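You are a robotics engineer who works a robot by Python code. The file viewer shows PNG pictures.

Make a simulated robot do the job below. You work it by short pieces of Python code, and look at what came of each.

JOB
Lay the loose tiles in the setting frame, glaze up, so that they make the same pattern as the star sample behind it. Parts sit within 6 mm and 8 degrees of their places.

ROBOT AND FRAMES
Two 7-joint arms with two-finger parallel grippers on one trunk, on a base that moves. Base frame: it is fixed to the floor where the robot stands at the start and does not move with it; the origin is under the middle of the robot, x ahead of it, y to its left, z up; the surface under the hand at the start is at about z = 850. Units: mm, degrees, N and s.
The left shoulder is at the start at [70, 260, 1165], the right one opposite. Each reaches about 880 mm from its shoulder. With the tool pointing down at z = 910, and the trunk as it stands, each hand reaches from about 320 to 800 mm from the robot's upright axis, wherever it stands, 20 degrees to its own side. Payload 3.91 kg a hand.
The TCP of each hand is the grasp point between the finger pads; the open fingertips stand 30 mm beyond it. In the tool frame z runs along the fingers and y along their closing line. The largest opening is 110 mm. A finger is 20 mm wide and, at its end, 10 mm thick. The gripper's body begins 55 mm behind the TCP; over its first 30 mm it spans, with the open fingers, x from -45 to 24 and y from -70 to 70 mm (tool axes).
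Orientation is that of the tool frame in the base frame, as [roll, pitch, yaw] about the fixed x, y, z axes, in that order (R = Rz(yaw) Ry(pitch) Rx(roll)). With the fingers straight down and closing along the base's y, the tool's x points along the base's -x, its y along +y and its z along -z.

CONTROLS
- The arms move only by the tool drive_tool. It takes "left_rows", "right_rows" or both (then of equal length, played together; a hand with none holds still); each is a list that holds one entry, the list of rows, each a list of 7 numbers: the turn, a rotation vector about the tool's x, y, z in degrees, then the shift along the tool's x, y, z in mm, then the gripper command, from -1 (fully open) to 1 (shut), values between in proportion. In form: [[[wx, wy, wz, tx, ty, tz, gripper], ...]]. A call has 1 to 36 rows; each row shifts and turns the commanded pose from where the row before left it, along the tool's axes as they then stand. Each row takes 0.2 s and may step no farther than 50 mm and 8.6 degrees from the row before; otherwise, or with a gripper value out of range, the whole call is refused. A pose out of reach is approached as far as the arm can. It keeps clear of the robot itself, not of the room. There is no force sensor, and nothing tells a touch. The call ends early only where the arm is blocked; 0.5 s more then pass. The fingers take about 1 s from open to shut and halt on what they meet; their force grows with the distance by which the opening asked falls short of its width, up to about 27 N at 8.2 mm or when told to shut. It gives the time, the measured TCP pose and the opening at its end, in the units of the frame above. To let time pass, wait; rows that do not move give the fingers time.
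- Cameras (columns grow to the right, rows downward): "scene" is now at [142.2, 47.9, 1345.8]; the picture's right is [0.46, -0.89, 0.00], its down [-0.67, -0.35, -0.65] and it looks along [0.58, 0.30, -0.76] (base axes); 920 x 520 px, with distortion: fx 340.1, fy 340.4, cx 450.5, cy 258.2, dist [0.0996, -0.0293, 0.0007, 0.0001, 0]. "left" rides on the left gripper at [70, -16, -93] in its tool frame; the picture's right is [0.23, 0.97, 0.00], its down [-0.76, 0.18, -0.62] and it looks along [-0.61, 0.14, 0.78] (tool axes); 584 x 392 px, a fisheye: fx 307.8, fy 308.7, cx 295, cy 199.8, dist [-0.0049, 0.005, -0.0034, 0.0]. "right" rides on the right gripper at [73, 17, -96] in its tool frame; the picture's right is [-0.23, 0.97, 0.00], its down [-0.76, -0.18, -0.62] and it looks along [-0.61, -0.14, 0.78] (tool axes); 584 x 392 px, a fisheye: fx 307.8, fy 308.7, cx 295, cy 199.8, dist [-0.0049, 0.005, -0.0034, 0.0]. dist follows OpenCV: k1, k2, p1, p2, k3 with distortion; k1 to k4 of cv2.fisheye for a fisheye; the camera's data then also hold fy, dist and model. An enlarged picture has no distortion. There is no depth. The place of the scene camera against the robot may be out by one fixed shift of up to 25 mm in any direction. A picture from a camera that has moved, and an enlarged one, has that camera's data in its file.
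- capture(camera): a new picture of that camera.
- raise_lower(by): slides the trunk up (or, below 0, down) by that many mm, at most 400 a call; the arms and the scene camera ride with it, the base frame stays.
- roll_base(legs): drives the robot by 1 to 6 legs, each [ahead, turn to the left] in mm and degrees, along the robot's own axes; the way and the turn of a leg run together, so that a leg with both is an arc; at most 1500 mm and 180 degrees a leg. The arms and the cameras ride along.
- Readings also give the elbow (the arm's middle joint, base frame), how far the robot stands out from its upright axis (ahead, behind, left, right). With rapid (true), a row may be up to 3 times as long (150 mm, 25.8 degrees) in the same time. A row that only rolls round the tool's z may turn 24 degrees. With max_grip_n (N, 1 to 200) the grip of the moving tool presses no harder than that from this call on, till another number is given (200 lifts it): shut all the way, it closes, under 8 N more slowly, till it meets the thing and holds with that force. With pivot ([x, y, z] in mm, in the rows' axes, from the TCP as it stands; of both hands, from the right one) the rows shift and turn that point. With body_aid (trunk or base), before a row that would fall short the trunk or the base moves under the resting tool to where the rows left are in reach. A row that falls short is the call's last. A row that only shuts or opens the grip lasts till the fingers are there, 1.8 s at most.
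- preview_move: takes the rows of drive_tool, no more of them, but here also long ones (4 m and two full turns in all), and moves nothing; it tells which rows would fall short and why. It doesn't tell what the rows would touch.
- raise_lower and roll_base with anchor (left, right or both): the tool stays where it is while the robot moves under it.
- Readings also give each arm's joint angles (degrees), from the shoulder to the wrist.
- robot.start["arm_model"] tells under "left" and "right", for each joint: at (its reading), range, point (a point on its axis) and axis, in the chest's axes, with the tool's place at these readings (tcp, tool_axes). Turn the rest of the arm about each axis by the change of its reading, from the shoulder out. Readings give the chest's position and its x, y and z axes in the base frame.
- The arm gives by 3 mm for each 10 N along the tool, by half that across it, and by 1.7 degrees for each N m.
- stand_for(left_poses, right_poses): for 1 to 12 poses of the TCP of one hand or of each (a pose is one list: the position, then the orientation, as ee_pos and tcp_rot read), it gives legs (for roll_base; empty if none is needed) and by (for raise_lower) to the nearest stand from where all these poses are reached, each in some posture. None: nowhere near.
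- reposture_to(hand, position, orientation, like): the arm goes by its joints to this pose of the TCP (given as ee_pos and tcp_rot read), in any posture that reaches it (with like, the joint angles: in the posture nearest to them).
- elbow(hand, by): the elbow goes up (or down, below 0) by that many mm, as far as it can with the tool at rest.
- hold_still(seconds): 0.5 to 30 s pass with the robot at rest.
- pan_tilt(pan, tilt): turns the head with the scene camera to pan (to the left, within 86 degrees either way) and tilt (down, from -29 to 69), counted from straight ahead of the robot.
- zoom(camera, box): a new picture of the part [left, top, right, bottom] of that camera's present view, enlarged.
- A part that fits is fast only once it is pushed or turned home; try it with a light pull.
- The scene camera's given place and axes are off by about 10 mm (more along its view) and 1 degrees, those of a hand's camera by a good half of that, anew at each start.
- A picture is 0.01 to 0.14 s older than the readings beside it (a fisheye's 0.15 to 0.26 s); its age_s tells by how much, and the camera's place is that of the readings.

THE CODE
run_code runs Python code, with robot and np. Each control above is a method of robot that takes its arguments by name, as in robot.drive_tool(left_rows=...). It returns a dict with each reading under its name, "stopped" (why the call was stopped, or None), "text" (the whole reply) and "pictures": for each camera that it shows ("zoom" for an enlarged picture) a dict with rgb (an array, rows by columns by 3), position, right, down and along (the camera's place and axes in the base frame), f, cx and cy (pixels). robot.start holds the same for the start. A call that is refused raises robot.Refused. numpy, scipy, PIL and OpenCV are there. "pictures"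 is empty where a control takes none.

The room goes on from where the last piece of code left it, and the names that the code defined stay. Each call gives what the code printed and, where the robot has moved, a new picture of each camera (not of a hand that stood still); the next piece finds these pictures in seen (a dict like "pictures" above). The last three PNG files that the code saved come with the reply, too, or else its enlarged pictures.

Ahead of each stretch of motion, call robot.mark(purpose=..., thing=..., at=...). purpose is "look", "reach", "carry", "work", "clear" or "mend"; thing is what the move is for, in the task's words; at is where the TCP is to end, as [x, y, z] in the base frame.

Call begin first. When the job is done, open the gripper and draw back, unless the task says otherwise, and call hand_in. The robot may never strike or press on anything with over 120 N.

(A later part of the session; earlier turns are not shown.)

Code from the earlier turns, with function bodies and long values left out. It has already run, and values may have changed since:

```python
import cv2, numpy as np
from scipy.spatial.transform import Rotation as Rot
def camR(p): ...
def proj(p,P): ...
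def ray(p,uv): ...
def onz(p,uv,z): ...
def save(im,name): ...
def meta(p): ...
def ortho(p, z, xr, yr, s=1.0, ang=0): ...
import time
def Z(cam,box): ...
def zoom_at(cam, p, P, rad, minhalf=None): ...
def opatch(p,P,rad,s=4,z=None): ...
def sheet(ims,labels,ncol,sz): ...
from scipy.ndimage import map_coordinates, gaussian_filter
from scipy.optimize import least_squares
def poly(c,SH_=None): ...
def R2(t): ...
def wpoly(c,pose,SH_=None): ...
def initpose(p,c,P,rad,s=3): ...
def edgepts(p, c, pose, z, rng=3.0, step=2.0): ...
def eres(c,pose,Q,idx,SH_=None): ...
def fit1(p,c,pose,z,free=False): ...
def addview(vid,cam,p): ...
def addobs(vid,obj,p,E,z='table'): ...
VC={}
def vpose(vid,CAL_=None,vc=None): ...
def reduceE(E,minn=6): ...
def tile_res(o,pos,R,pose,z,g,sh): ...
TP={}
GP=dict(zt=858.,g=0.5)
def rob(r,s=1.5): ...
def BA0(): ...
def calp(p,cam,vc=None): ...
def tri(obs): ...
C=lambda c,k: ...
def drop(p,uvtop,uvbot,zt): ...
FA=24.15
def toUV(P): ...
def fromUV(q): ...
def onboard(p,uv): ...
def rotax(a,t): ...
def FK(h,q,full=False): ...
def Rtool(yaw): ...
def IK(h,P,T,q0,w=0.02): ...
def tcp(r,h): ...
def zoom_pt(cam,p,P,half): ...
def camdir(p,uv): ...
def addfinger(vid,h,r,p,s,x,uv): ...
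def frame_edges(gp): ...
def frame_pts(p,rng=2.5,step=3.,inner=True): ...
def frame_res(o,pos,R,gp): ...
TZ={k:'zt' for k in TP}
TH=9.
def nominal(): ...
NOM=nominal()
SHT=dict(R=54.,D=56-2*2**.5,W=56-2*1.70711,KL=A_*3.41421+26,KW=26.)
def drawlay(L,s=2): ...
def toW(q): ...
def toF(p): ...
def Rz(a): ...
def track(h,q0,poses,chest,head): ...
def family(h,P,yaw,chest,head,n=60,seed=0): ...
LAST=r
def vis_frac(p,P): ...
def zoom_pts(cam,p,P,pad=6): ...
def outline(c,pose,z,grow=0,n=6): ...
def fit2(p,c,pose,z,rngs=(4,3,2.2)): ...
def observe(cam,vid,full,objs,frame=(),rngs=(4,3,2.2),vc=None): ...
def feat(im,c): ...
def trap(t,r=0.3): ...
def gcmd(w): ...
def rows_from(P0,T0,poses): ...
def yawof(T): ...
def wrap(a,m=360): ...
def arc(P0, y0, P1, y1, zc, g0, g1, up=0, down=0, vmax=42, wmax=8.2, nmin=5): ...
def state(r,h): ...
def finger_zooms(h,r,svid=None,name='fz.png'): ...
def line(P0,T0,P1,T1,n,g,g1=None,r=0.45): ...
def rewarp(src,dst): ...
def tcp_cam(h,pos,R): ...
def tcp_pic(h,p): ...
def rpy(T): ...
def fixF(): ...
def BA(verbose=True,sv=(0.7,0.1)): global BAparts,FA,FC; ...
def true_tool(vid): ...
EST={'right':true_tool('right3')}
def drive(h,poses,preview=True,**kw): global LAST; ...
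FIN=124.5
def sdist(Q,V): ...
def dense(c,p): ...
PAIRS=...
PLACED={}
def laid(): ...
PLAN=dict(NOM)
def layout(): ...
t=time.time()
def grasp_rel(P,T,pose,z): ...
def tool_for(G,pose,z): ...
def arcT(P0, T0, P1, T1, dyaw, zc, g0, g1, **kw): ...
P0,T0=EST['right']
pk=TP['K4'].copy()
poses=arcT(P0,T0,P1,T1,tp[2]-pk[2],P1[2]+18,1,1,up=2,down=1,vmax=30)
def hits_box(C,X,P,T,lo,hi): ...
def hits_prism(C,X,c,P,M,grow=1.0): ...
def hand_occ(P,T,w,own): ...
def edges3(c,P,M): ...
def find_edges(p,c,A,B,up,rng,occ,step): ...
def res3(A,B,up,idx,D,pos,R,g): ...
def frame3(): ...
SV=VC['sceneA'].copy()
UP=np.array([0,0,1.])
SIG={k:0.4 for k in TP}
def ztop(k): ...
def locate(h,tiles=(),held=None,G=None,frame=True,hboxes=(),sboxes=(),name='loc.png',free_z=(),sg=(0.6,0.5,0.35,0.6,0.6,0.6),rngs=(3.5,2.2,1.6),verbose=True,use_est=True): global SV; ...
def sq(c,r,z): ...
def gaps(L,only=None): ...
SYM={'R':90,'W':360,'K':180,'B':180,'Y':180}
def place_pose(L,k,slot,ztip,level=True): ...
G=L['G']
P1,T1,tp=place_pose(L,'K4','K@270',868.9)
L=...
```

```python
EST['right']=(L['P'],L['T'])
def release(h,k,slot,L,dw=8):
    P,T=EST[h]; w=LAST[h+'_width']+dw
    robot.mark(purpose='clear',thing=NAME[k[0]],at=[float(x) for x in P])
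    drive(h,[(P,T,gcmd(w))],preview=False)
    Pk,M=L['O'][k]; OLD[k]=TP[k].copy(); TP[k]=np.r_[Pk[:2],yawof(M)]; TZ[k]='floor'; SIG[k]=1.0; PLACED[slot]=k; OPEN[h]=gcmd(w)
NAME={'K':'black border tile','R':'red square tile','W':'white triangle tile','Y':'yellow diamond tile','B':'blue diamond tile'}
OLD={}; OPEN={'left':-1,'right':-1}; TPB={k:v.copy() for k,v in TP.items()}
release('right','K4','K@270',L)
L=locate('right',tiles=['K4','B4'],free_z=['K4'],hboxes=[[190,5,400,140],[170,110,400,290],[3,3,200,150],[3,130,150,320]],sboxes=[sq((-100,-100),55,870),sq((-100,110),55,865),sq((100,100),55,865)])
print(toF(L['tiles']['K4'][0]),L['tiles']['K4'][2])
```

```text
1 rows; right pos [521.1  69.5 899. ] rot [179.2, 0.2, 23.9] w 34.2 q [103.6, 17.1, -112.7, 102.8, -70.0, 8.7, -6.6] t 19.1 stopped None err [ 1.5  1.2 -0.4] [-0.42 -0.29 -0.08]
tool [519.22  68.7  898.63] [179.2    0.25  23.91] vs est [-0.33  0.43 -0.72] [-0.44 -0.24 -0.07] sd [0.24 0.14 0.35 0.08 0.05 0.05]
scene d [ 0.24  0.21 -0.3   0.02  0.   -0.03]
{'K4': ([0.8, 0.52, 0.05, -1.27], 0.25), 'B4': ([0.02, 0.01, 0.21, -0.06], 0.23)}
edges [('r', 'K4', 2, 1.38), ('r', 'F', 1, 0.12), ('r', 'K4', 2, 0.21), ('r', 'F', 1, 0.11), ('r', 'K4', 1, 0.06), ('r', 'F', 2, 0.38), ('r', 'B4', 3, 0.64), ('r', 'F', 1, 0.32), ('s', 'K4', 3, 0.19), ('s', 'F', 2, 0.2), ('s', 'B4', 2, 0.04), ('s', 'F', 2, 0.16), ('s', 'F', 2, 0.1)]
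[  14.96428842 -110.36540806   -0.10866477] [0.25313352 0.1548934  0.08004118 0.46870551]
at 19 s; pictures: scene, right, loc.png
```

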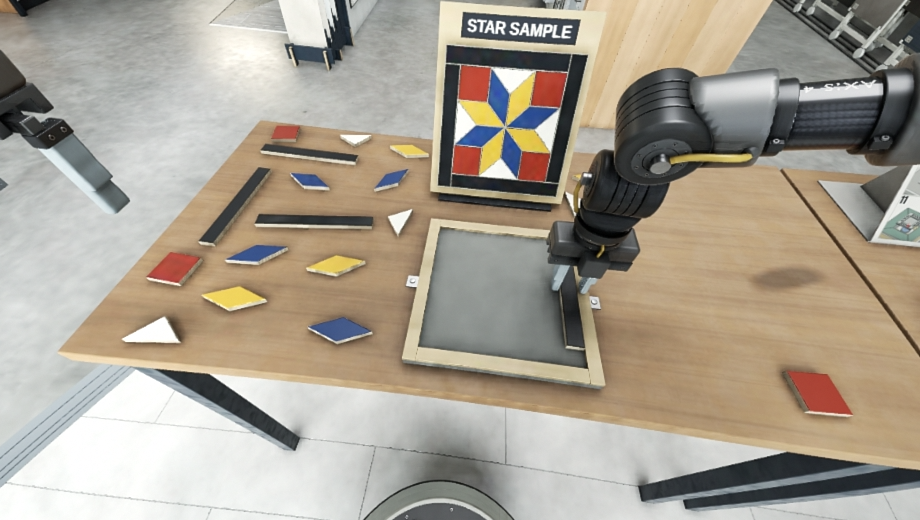

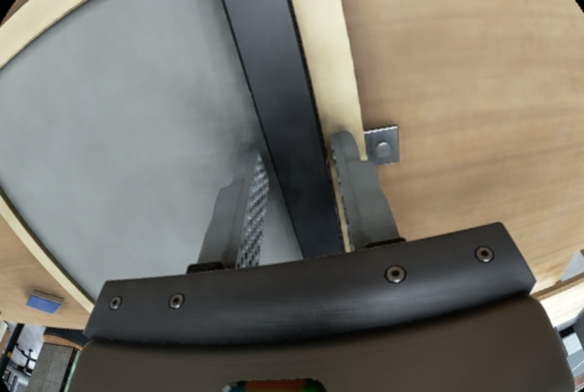

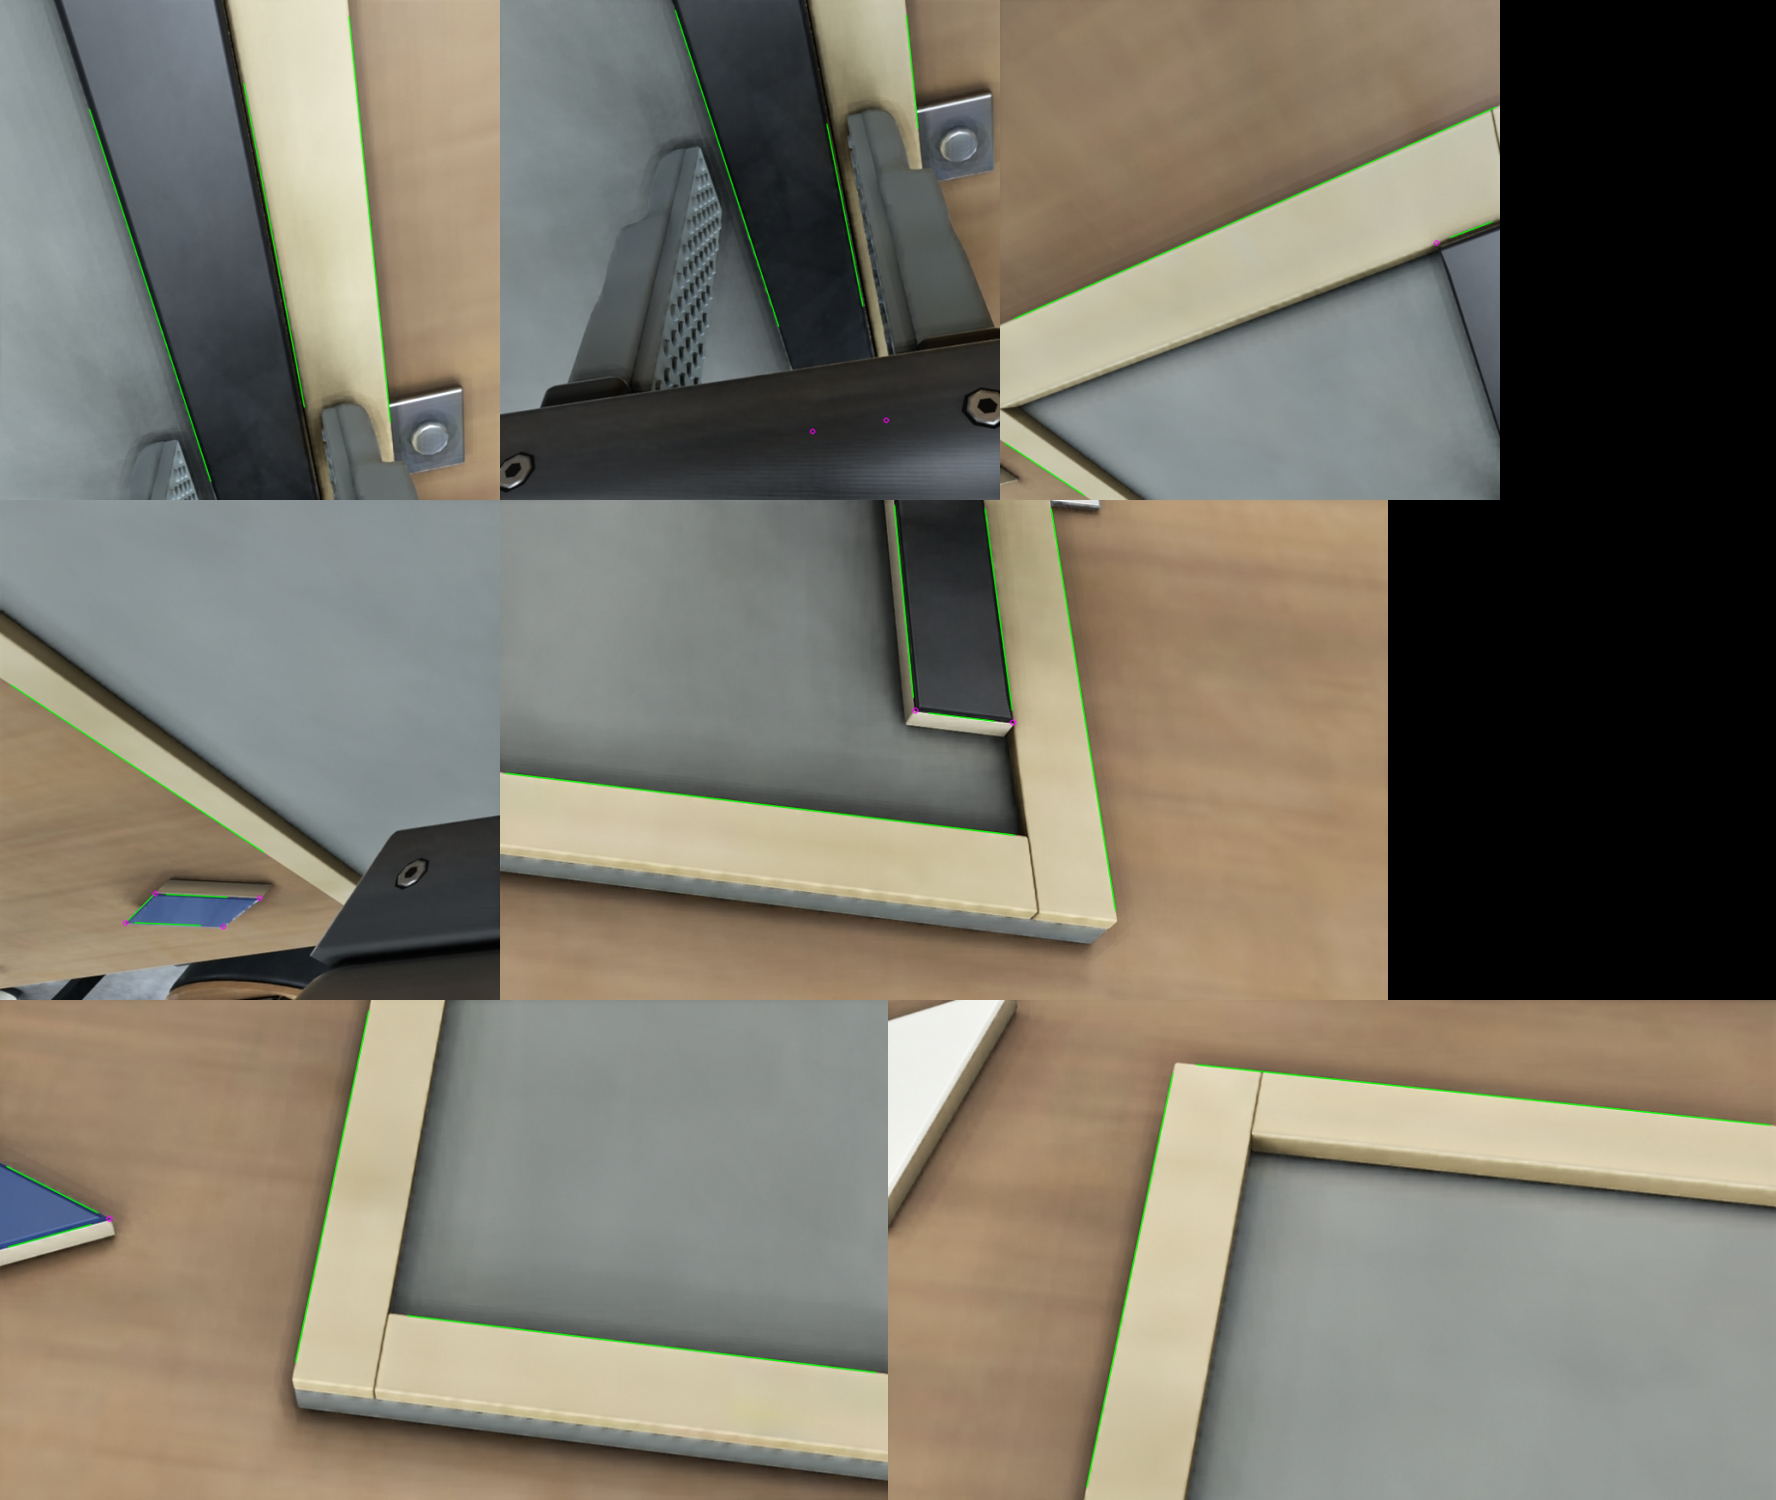

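```python
def feat(im,c):
    f=im.astype(np.float32); R,G,B=f[...,0],f[...,1],f[...,2]
    if c=='R': return ((R-G)/(R+G+8)-0.12)/0.30
    if c=='Y': return ((G-B)/(G+B+8)-0.08)/0.22
    if c=='B': return ((B-R)/(B+R+8)+0.2)/0.55
    if c=='W': return (B-140)/85
    if c=='K': return np.clip((170-R)/95,-0.2,1.5)-3*np.clip((R-B)/(R+B+15),0,0.3)
GW={'R':54.,'K':26.,'B':SHT['D']*0.70711,'Y':SHT['D']*0.70711,'W':SHT['W']*0.70711}
def gpoint(k,pose):
    if k[0]!='W': return np.array(pose[:2])
    V=wpoly('W',pose,SHT); return (V[0]+(V[1]+V[2])/2)/2
def yaw_now(h):
    return YAW[h]+wrap(yawof(EST[h][1])-YAW[h])
YAW={'right':24.,'left':202.6}
HOV=22.
def reach(h,k,yaw,zc=945,up=2,extra=16,go=True,vmax=42):
    P0,T0=EST[h]; y0=yaw_now(h); P1=np.r_[gpoint(k,TP[k]),GP['zt']+30+HOV]; g=gcmd(GW[k[0]]+extra)
    poses=arcT(P0,T0,P1,Rtool(yaw),yaw-y0,zc,OPEN[h],g,up=up,down=1,vmax=vmax); poses.append(poses[-1])
    if not go: return poses
    robot.mark(purpose='reach',thing=NAME[k[0]],at=[float(x) for x in P1-[0,0,HOV+4]])
    drive(h,poses); YAW[h]=yaw; OPEN[h]=g
EST['right']=(L['P'],L['T']); TP['K4']=toW(np.array([14.4,-110.4,-0.1]))
reach('right','R4',TP['R4'][2]-90)
L=locate('right',tiles=['R4','K4'],free_z=['K4'],hboxes=[outline('R',TP['R4'],GP['zt'],12),sq((-70,-110),70,868)],sboxes=[sq((-100,-100),55,870),sq((90,-100),55,870),sq((-100,110),55,865),sq((100,100),55,865)])
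print(toF(L['tiles']['K4'][0]),L['tiles']['K4'][2])
```

```text
18 rows; right pos [ 543.8 -275.4  911.7] rot [-180.0, 0.3, -62.7] w 70.2 q [120.2, 69.5, -128.2, 120.1, -76.4, 4.3, 43.1] t 23.2 stopped None err [0.6 0.2 0. ] [0.27 0.14 0.01]
tool [ 544.02 -275.05  910.51] [179.95   0.36 -62.74] vs est [ 0.78  0.59 -1.18] [ 0.3   0.21 -0.03] sd [0.37 0.38 0.31 0.1  0.1  0.1 ]
scene d [ 0.06 -0.    0.04  0.01 -0.01  0.01]
{'R4': ([0.06, -0.15, -0.55, 0.03], 0.36), 'K4': ([-0.1, -0.04, -0.08, -0.61], 0.41)}
edges [('r', 'R4', 4, 0.22), ('s', 'K4', 3, 0.09), ('s', 'F', 2, 0.07), ('s', 'K4', 3, 0.05), ('s', 'F', 2, 0.07), ('s', 'F', 2, 0.06), ('s', 'F', 2, 0.06)]
[  14.2906393  -110.39878469   -0.17618044] [0.41129975 0.16570409 0.06605895 0.5289099 ]
at 23 s; pictures: scene, right, loc.png
```

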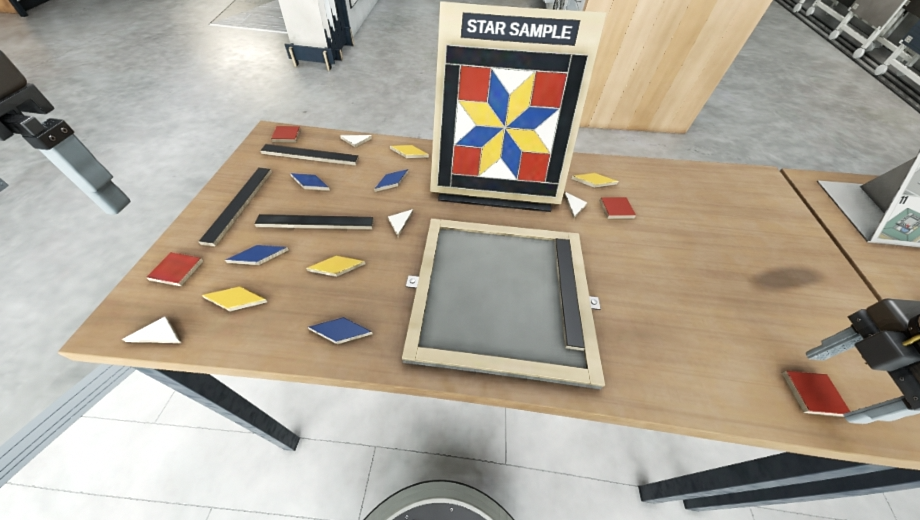

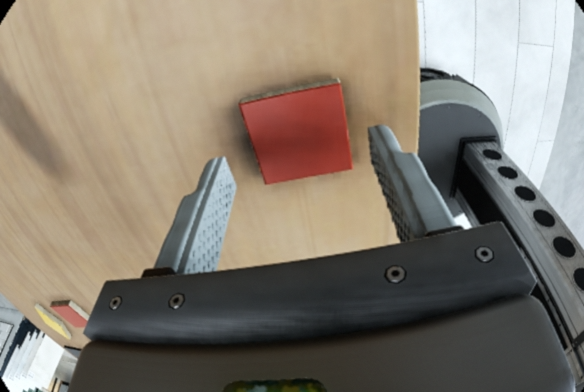

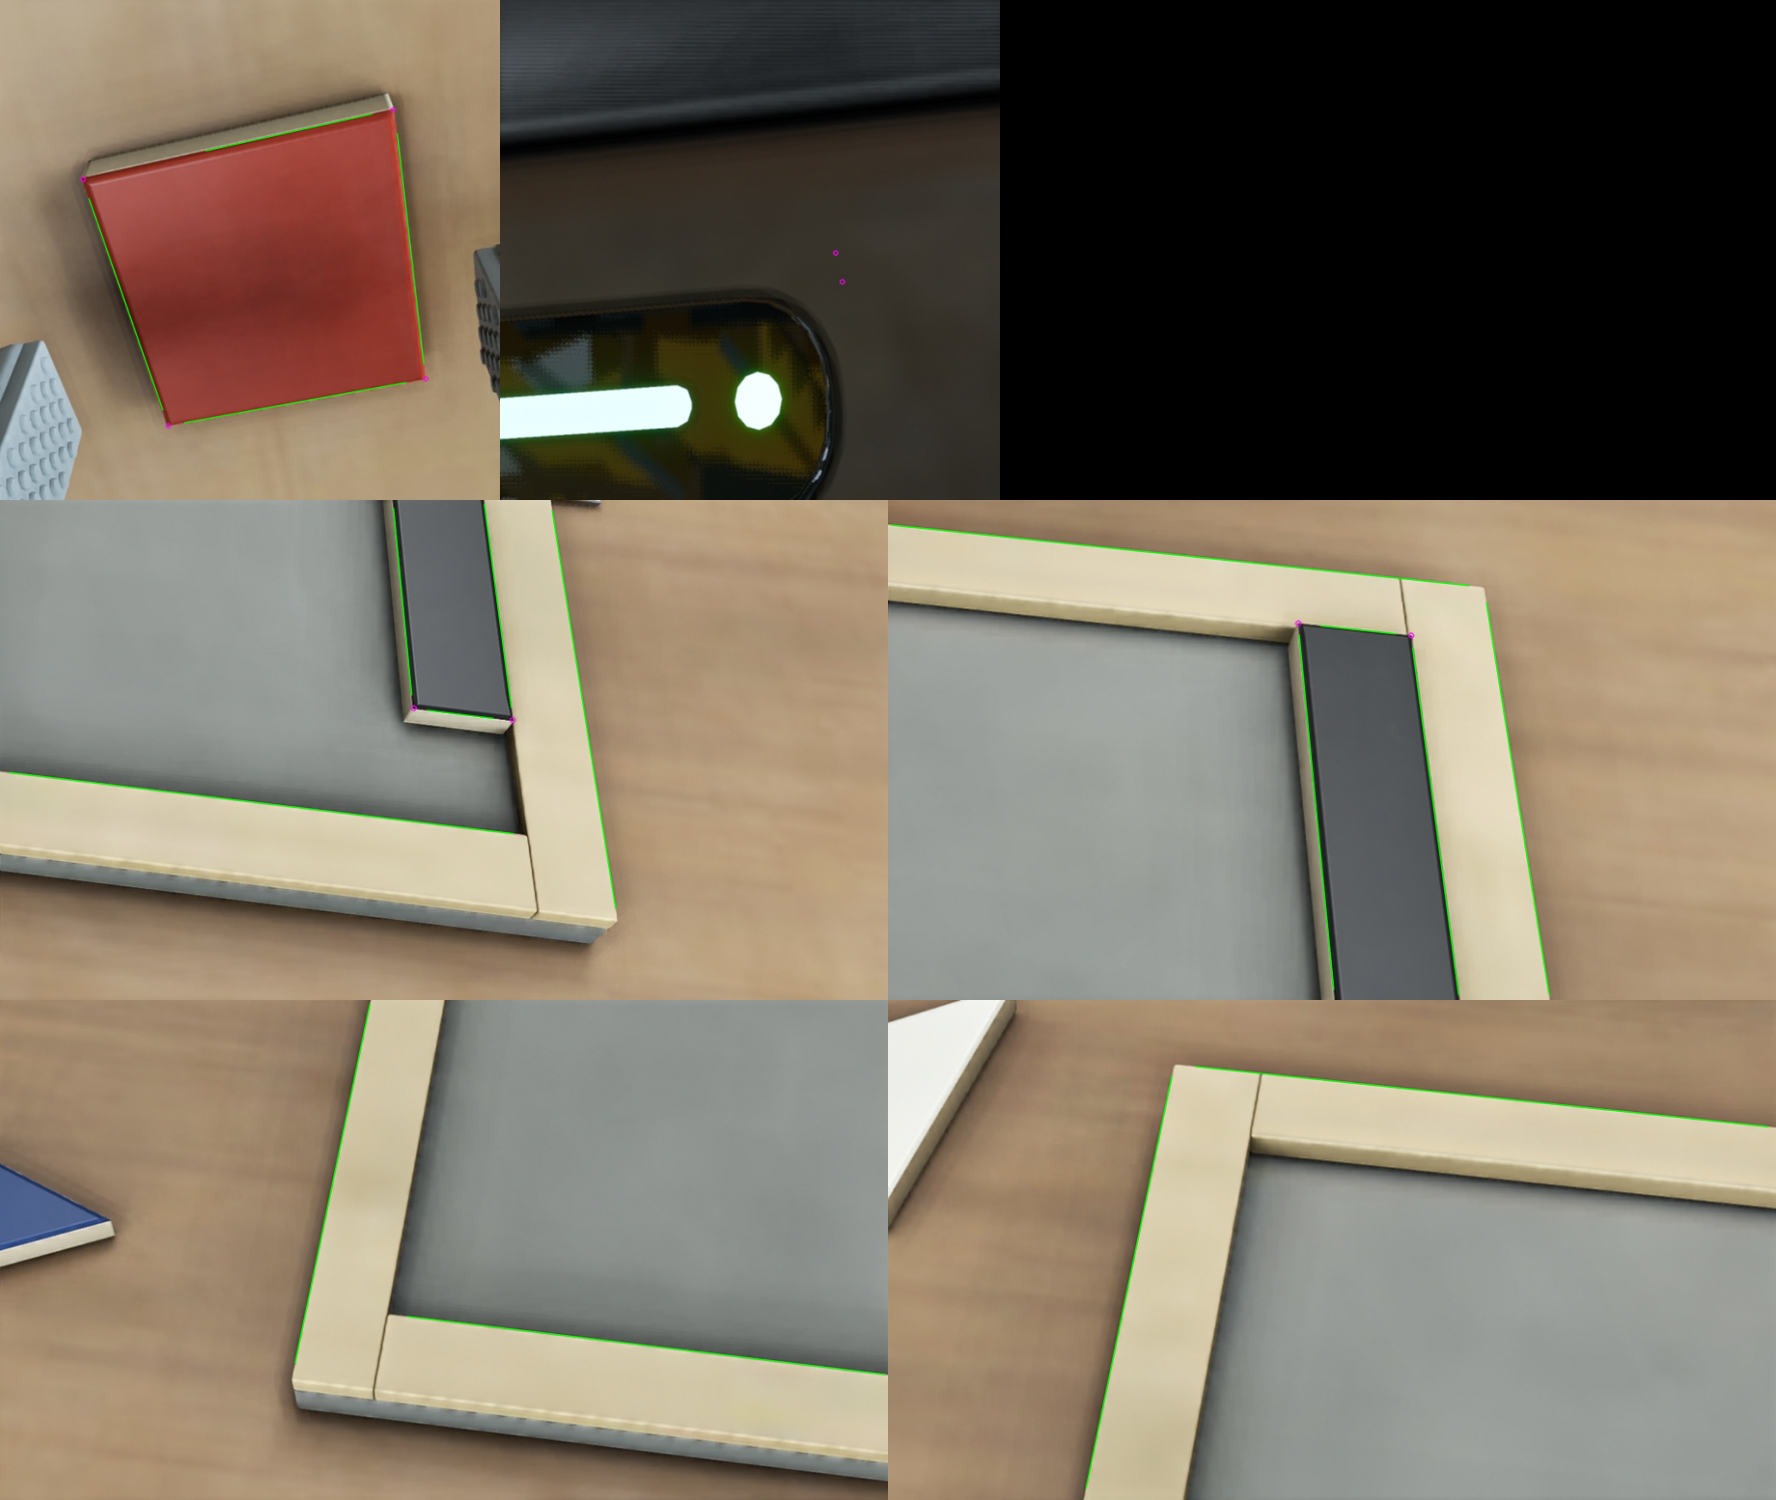

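```python
COLZ=calp(Z('right',[410,60,580,300]),'right'); save(COLZ['rgb'],'col.png')
TP['K4']=L['tiles']['K4'][0]; SIG['K4']=0.3
def grasp(h,k,L,depth,force=12,sym=None):
    global G
    EST[h]=(L['P'],L['T']); TP[k]=L['tiles'][k][0]; y0=yaw_now(h)
    offs={'R':[0,90],'K':[0],'W':[90],'B':[22.5,-22.5],'Y':[22.5,-22.5]}[k[0]]
    yaw=y0+min((wrap(TP[k][2]+o-y0,180) for o in offs),key=abs)
    P1=np.r_[gpoint(k,TP[k]),GP['zt']+30-depth]; T1=Rtool(yaw)
    poses=line(*EST[h],P1,T1,4,OPEN[h]); poses+=[poses[-1],(P1,T1,1.0)]
    robot.mark(purpose='reach',thing=NAME[k[0]],at=[float(x) for x in P1])
    drive(h,poses,preview=False,max_grip_n=force); OPEN[h]=1.0; YAW[h]=yaw
    G=grasp_rel(P1,T1,TP[k],GP['zt']); print('width',LAST[h+'_width'],'expected',round(GW[k[0]],1))
grasp('right','R4',L,4.4)
L2=locate('right',tiles=[],held='R4',G=G,frame=False,hboxes=[outline('R',TP['R4'],GP['zt'],12)],sboxes=[outline('R',TP['R4'],GP['zt'],22)],sg=(1,1,2,.5,.5,.5))
```

```text
6 rows; right pos [ 544.2 -275.   886.5] rot [179.9, -0.1, -63.3] w 54.0 q [115.9, 69.1, -128.7, 119.3, -73.3, 0.8, 43.2] t 25.7 stopped None err [0.9 0.8 1.2] [-0.13  0.04 -0.04]
width 54.0 expected 54.0
tool [ 544.07 -275.69  885.23] [179.99  -0.13 -63.25] vs est [ 0.77  0.09 -0.06] [-0.12 -0.05  0.01] sd [0.72 0.72 0.81 0.1  0.1  0.09]
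scene d [-0.04  0.01  0.22  0.02  0.01  0.01]
held d [ 0.47  0.27  0.08 -0.    0.07 -0.31] sd [0.16 0.08 0.27 0.22 0.2  0.13] uv [-105.81 -434.72] ang 2.87 bottom above floor -12.14 tilt [0.01 0.2 ] depth 4.32
{}
edges [('r', 'R4', 4, 0.07), ('s', 'R4', 4, 0.07)]
at 26 s; pictures: scene, right, col.png, loc.png
```

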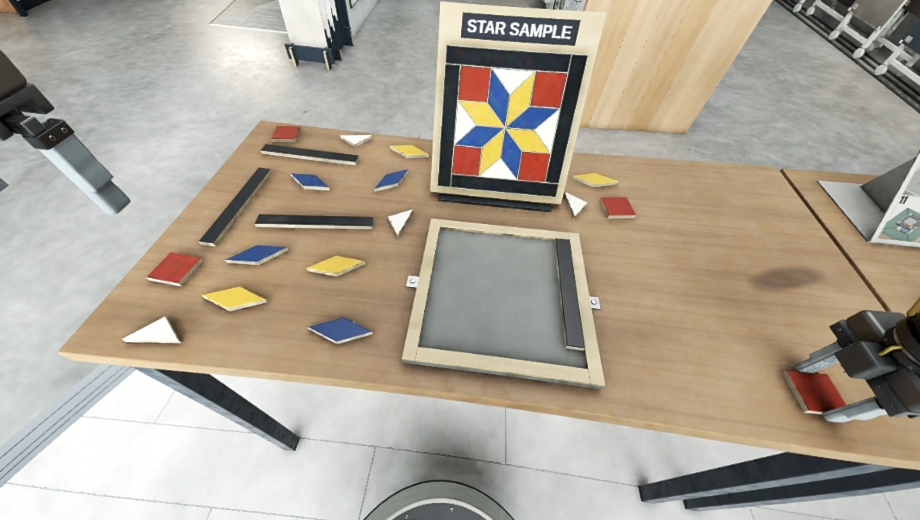

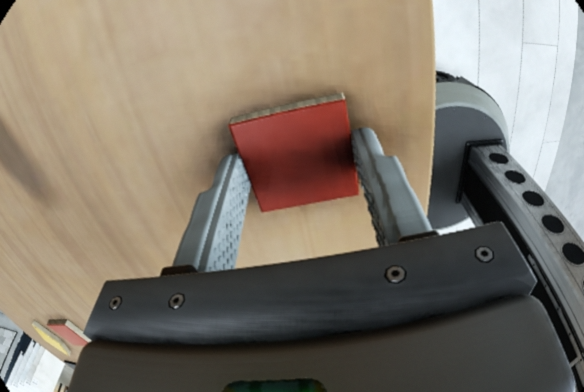

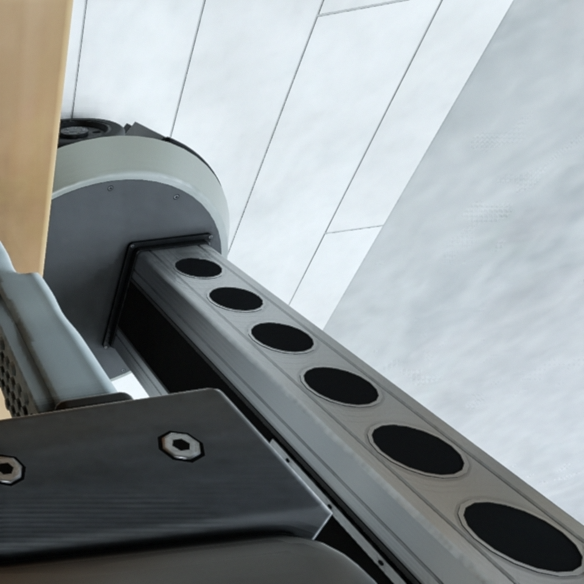

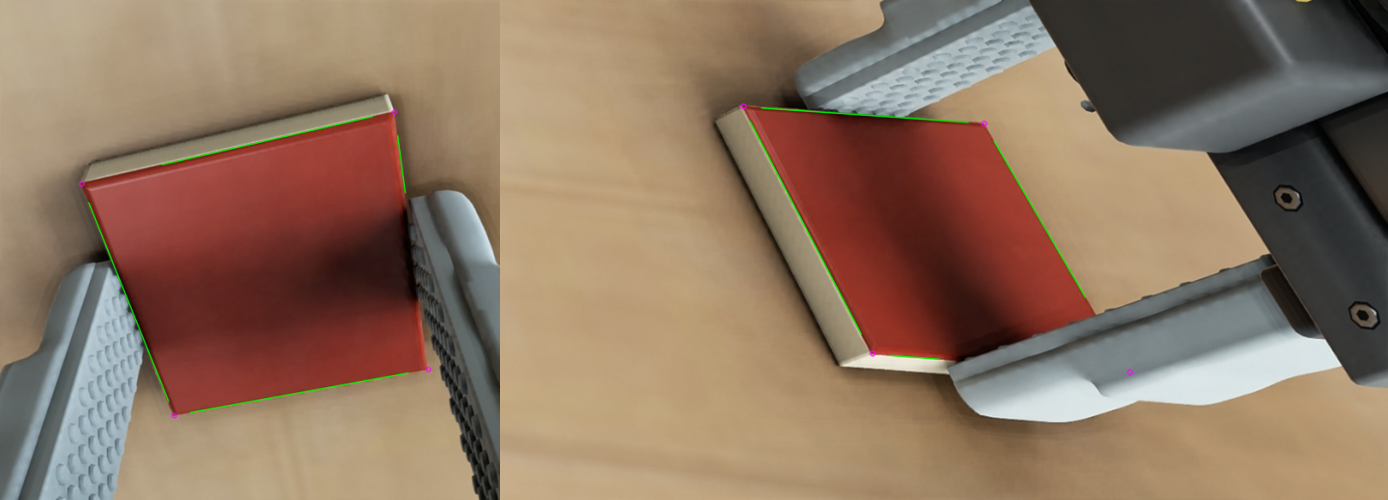

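```python
zp=L2['views'][1][1]; im=zp['rgb'].copy(); w=LAST['right_width']
for s in(-1,1):
    for x in(-1,1):
        uv=proj(zp,L2['P']+L2['T']@[x*GP['wx'],s*(w/2+GP['dy']),30]); cv2.circle(im,tuple(np.round(uv*16).astype(int)),16,(0,255,0),-1,cv2.LINE_AA,4)
save(cv2.resize(im[300:480,350:650],None,fx=4,fy=4,interpolation=cv2.INTER_CUBIC),'tip.png')
for zb in(150,200,250,300):
    X=onz(COLZ,[[52,194],[110,173],[180,180],[222,225],[133,247],[205,238],[107,345]],zb); print(zb,np.linalg.norm(X[:4,:2],axis=1).round(0),(X[4:,:2]@R2(22.8)).round(0).tolist())
def layout(nfev=12):
    L0=laid(); free=[s for s in NOM if s not in L0]
    for s in L0: L0[s][2]=NOM[s][2]+wrap(L0[s][2]-NOM[s][2],SYM[s[0]])
    PLAN.update(L0)
    if not free: return
    def f(x):
        L=dict(L0); L.update({s:NOM[s]+x[3*i:3*i+3] for i,s in enumerate(free)})
        return np.r_[np.concatenate([np.exp(-np.clip(g-2,-3,30)/1.2) for g in gaps(L,free).values()]),0.25*x]
    def jac(x):
        f0=f(x); return np.stack([(f(x+0.01*e)-f0)/0.01 for e in np.eye(len(x))],1)
    r=least_squares(f,np.concatenate([PLAN[s]-NOM[s] for s in free]),jac=jac,max_nfev=nfev,ftol=1e-4,method='lm')
    PLAN.update({s:NOM[s]+r.x[3*i:3*i+3] for i,s in enumerate(free)})
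t=time.time(); layout(); print(time.time()-t,{s:(PLAN[s]-NOM[s]).round(1).tolist() for s in NOM})
def carry(h,k,slot,ptyaw,zc=None,above=14,go=True,vmax=36,up=2):
    # ptyaw: rough tool yaw wanted at the place ; ends with the tile's underside 'above' mm over the floor
    P0,T0=EST[h]; y0=yaw_now(h); cur=yawof(T0@G['M']); tp=toW(PLAN[slot])
    d=(ptyaw-y0)+wrap(tp[2]-cur-(ptyaw-y0),SYM[k[0]]); assert abs(y0+d-ptyaw)<12,(y0,d,ptyaw); tp[2]=cur+d
    P1,T1=tool_for(G,tp,GP['zf']+TH+above)
    poses=arcT(P0,T0,P1,T1,d,zc or P1[2]+22,1,1,up=up,down=1,vmax=vmax); poses.append(poses[-1])
    if not go: return poses
    robot.mark(purpose='carry',thing=NAME[k[0]],at=[float(x) for x in P1-[0,0,above-2]])
    drive(h,poses); YAW[h]=y0+d
G=L2['G']
carry('right','R4','R@225',FA-90)
FULLH=[[170,40,420,260],[10,3,290,200],[290,3,575,230]]
SB=[sq((-90,-90),60,870),sq((-100,110),55,865),sq((100,100),55,865)]
L=locate('right',tiles=['K4'],held='R4',G=G,hboxes=FULLH,sboxes=SB)
```

```text
150 [174. 198. 240. 290.] [[-125.0, -33.0], [-261.0, -32.0], [-123.0, 219.0]]
200 [201. 213. 233. 260.] [[-96.0, -62.0], [-224.0, -61.0], [-93.0, 174.0]]
250 [228. 232. 233. 236.] [[-66.0, -92.0], [-187.0, -91.0], [-64.0, 130.0]]
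300 [256. 253. 240. 219.] [[-37.0, -121.0], [-149.0, -120.0], [-35.0, 86.0]]
2.7058537006378174 {'B@22': [-0.8, -0.1, -0.1], 'Y@67': [0.2, 1.3, -0.1], 'B@112': [-0.1, -0.8, -0.1], 'Y@157': [-1.4, 0.1, -0.1], 'B@202': [0.8, -0.2, -0.1], 'Y@247': [-0.2, -1.6, -0.1], 'B@292': [0.1, 0.4, -0.2], 'Y@337': [1.4, -0.5, -0.2], 'R@45': [0.5, 0.2, -0.1], 'W@0': [0.6, 0.8, -0.1], 'K@0': [0.4, -0.9, -0.0], 'R@135': [-0.3, 0.5, -0.1], 'W@90': [-1.0, 0.6, -0.1], 'K@90': [0.7, 0.4, -0.0], 'R@225': [-0.5, -0.5, -0.1], 'W@180': [-0.6, -1.1, -0.1], 'K@180': [-0.4, 0.6, 0.0], 'R@315': [0.3, -1.0, -0.2], 'W@270': [1.0, -1.0, -0.2], 'K@270': [0.3, -0.8, -0.2]}
19 rows; right pos [427.4  75.5 910.9] rot [-179.7, 0.0, -65.9] w 53.8 q [107.5, 12.4, -112.5, 120.1, -65.7, 5.5, 104.2] t 29.8 stopped None err [-0.9  1.4 -0.5] [ 0.06 -0.3   0.35]
tool [427.67  74.12 911.57] [-179.75   -0.07  -65.93] vs est [-0.64  0.01  0.21] [-0.02 -0.28  0.32] sd [0.25 0.17 0.28 0.09 0.09 0.07]
scene d [ 0.11  0.05  0.06  0.01 -0.01 -0.  ]
held d [ 0.18  0.05 -0.25  0.23  0.74  0.19] sd [0.11 0.06 0.2  0.29 0.21 0.14] uv [-68.62 -68.06] ang -0.0 bottom above floor 14.46 tilt [-0.47  0.88] depth 4.57
{'K4': ([-0.29, -0.16, -0.09, -0.07], 0.23)}
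edges [('r', 'K4', 1, 0.05), ('r', 'R4', 4, 0.1), ('r', 'K4', 3, 0.12), ('r', 'R4', 2, 0.27), ('r', 'F', 1, 0.27), ('r', 'K4', 1, 0.05), ('r', 'R4', 3, 0.18), ('r', 'F', 2, 0.07), ('s', 'F', 2, 0.05), ('s', 'F', 2, 0.07), ('s', 'F', 2, 0.06)]
at 30 s; pictures: scene, right, tip.png, loc.png
```

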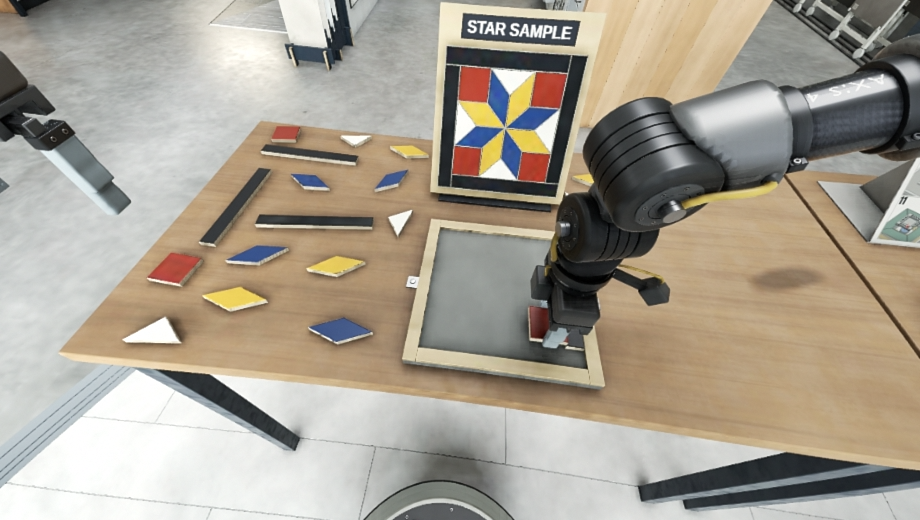

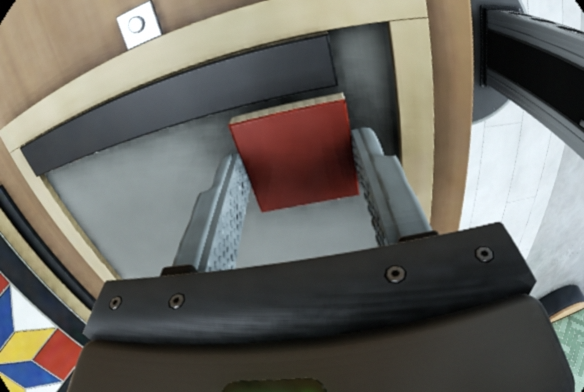

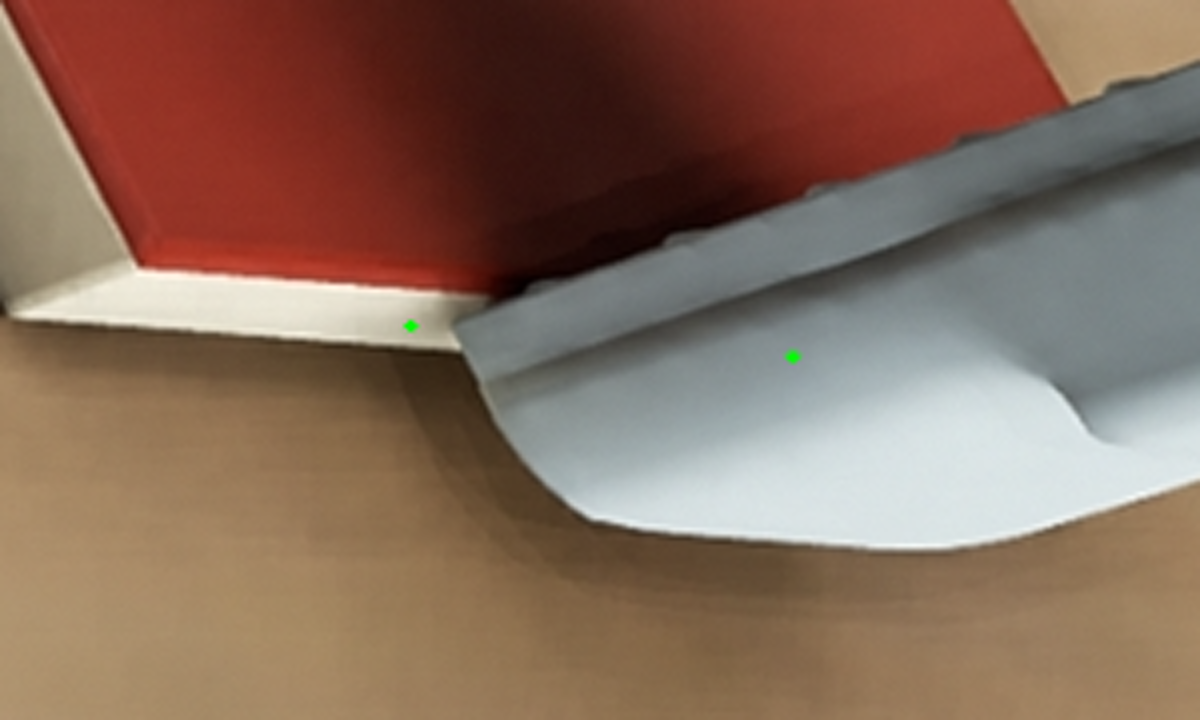

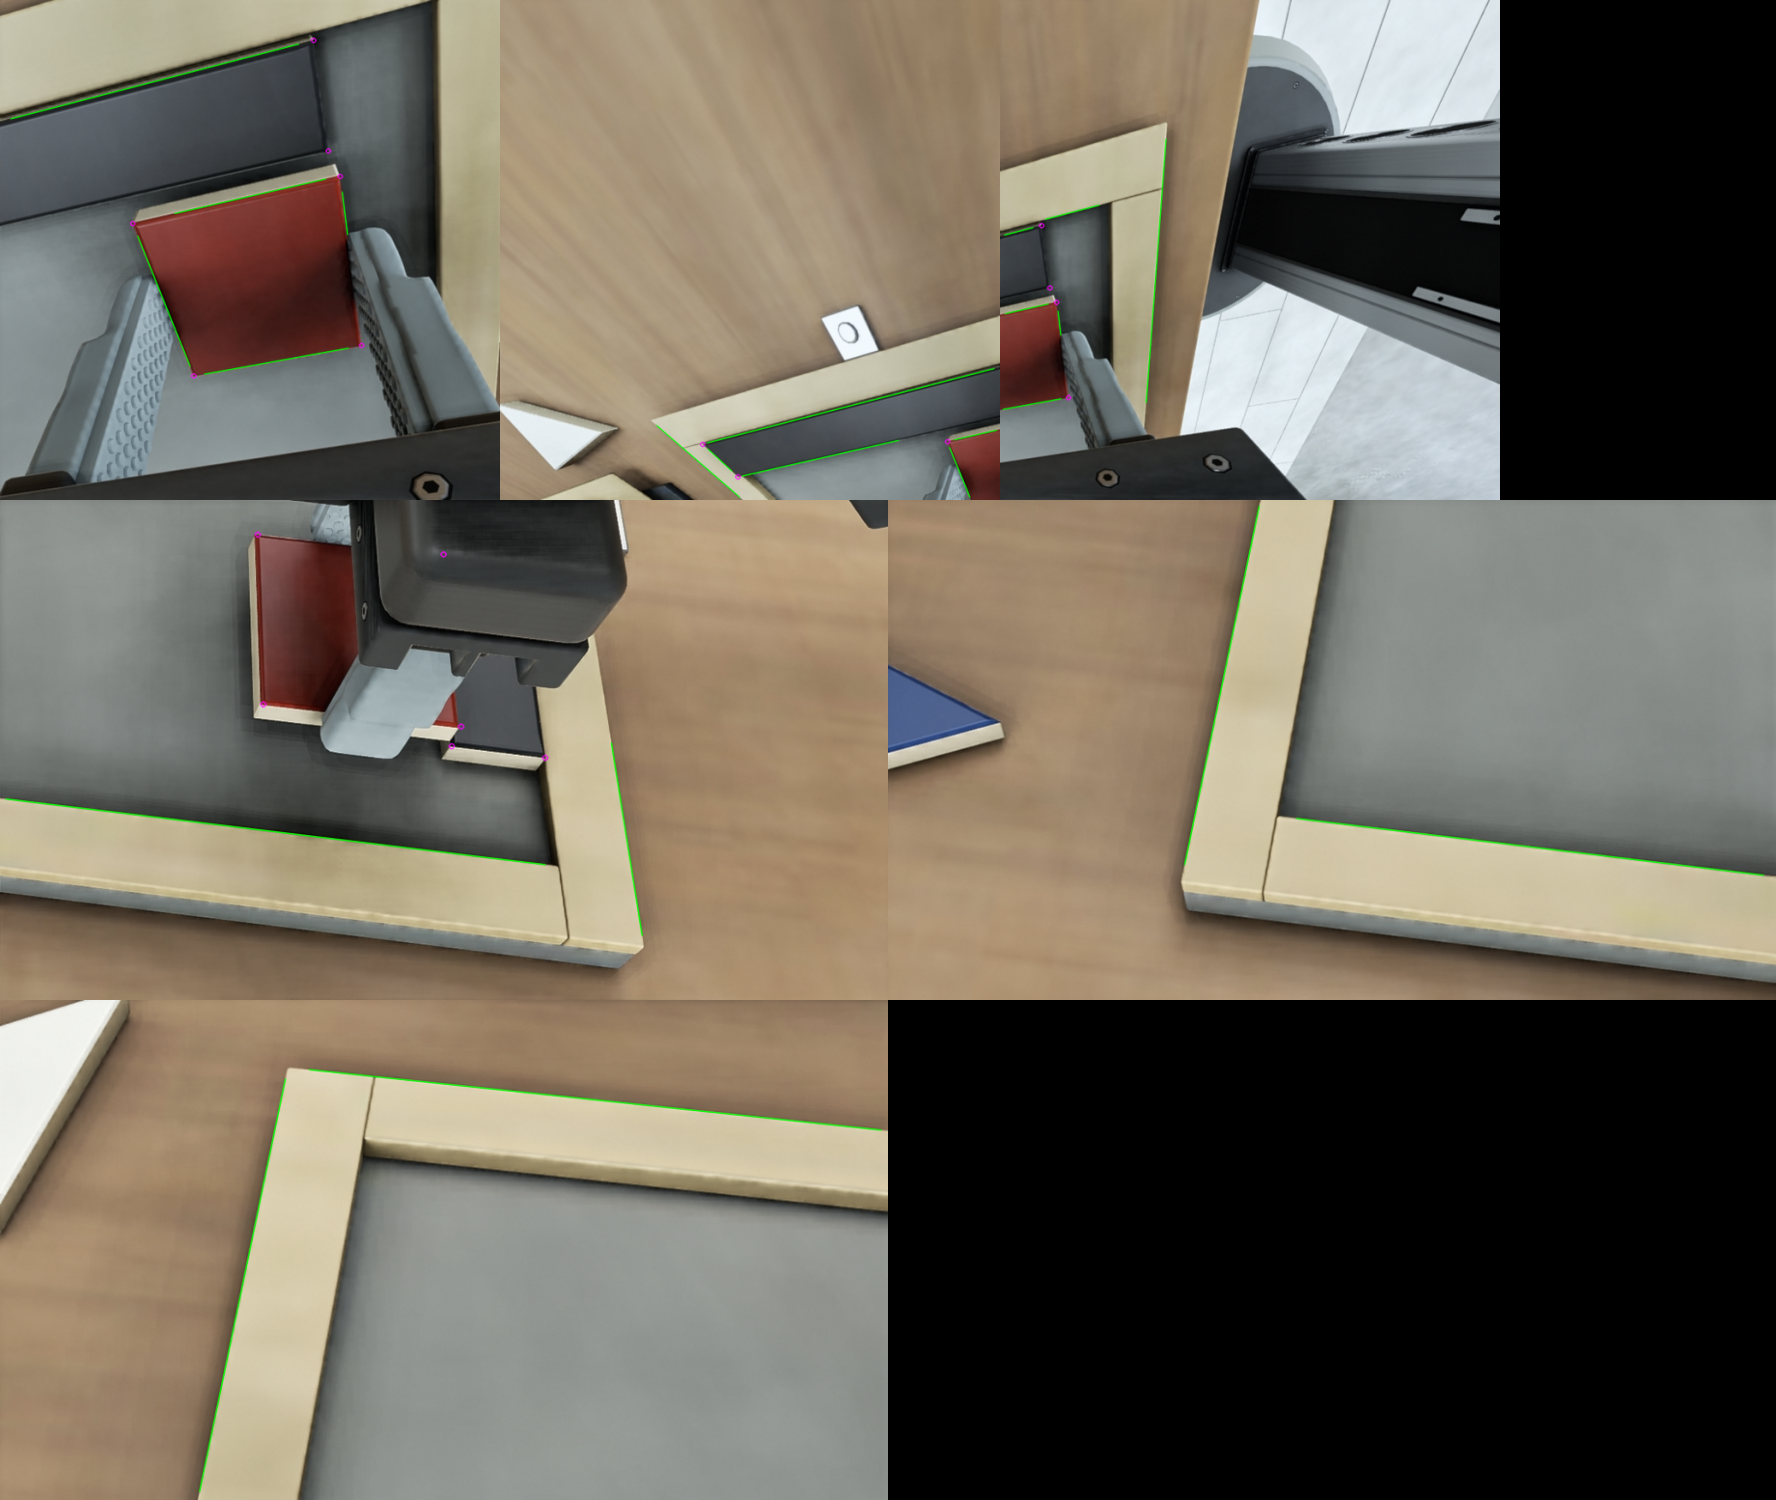

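```python
zp=L2['views'][0][1]; im=zp['rgb'].copy(); w=54.0; print(zp['f'])
for s in(-1,1):
    for x in(-1,1):
        uv=proj(zp,L2['P']+L2['T']@[x*GP['wx'],s*(w/2+GP['dy']),30]); cv2.circle(im,tuple(np.round(uv*16).astype(int)),16,(0,255,0),-1,cv2.LINE_AA,4)
A,B=edges3('R',*L2['O']['R4'])
for a,b in zip(A,B):
    for t in np.linspace(0,1,15):
        uv=proj(zp,a+(b-a)*t); im[int(round(uv[1])),int(round(uv[0]))]=(0,255,255)
save(cv2.resize(im[90:510,60:540],None,fx=3,fy=3,interpolation=cv2.INTER_CUBIC),'tip.png')
# sharp look at the held square now
P,T=L['P'],L['T']; V=edges3('R',*L['O']['R4'])[0]; pf=calp(seen['right'],'right'); ims=[]
for X in list(V)+[P+T@[9.7,-28,30],P+T@[9.7,28,30]]:
    zq=zoom_pt('right',L['views'][0][1] and pf,X,25); ref=L['views'][0][1]; zq.update({k:ref[k] for k in('position','right','down','along')}); im=zq['rgb'].copy()
    for a,b in zip(V,np.roll(V,-1,0)):
        for uv in proj(zq,a+(b-a)*np.linspace(0,1,40)[:,None]): cv2.circle(im,tuple(np.round(uv*16).astype(int)),16,(0,255,255),-1,cv2.LINE_AA,4)
    for s in(-1,1): cv2.circle(im,tuple(np.round(proj(zq,P+T@[GP['wx'],s*(53.9/2+GP['dy']),30])*16).astype(int)),32,(0,255,0),-1,cv2.LINE_AA,4)
    ims.append(im)
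save(np.vstack([np.hstack(ims[:3]),np.hstack(ims[3:])]),'tip2.png')
```

```text
925.1
at 30 s; pictures: tip.png, tip2.png
```

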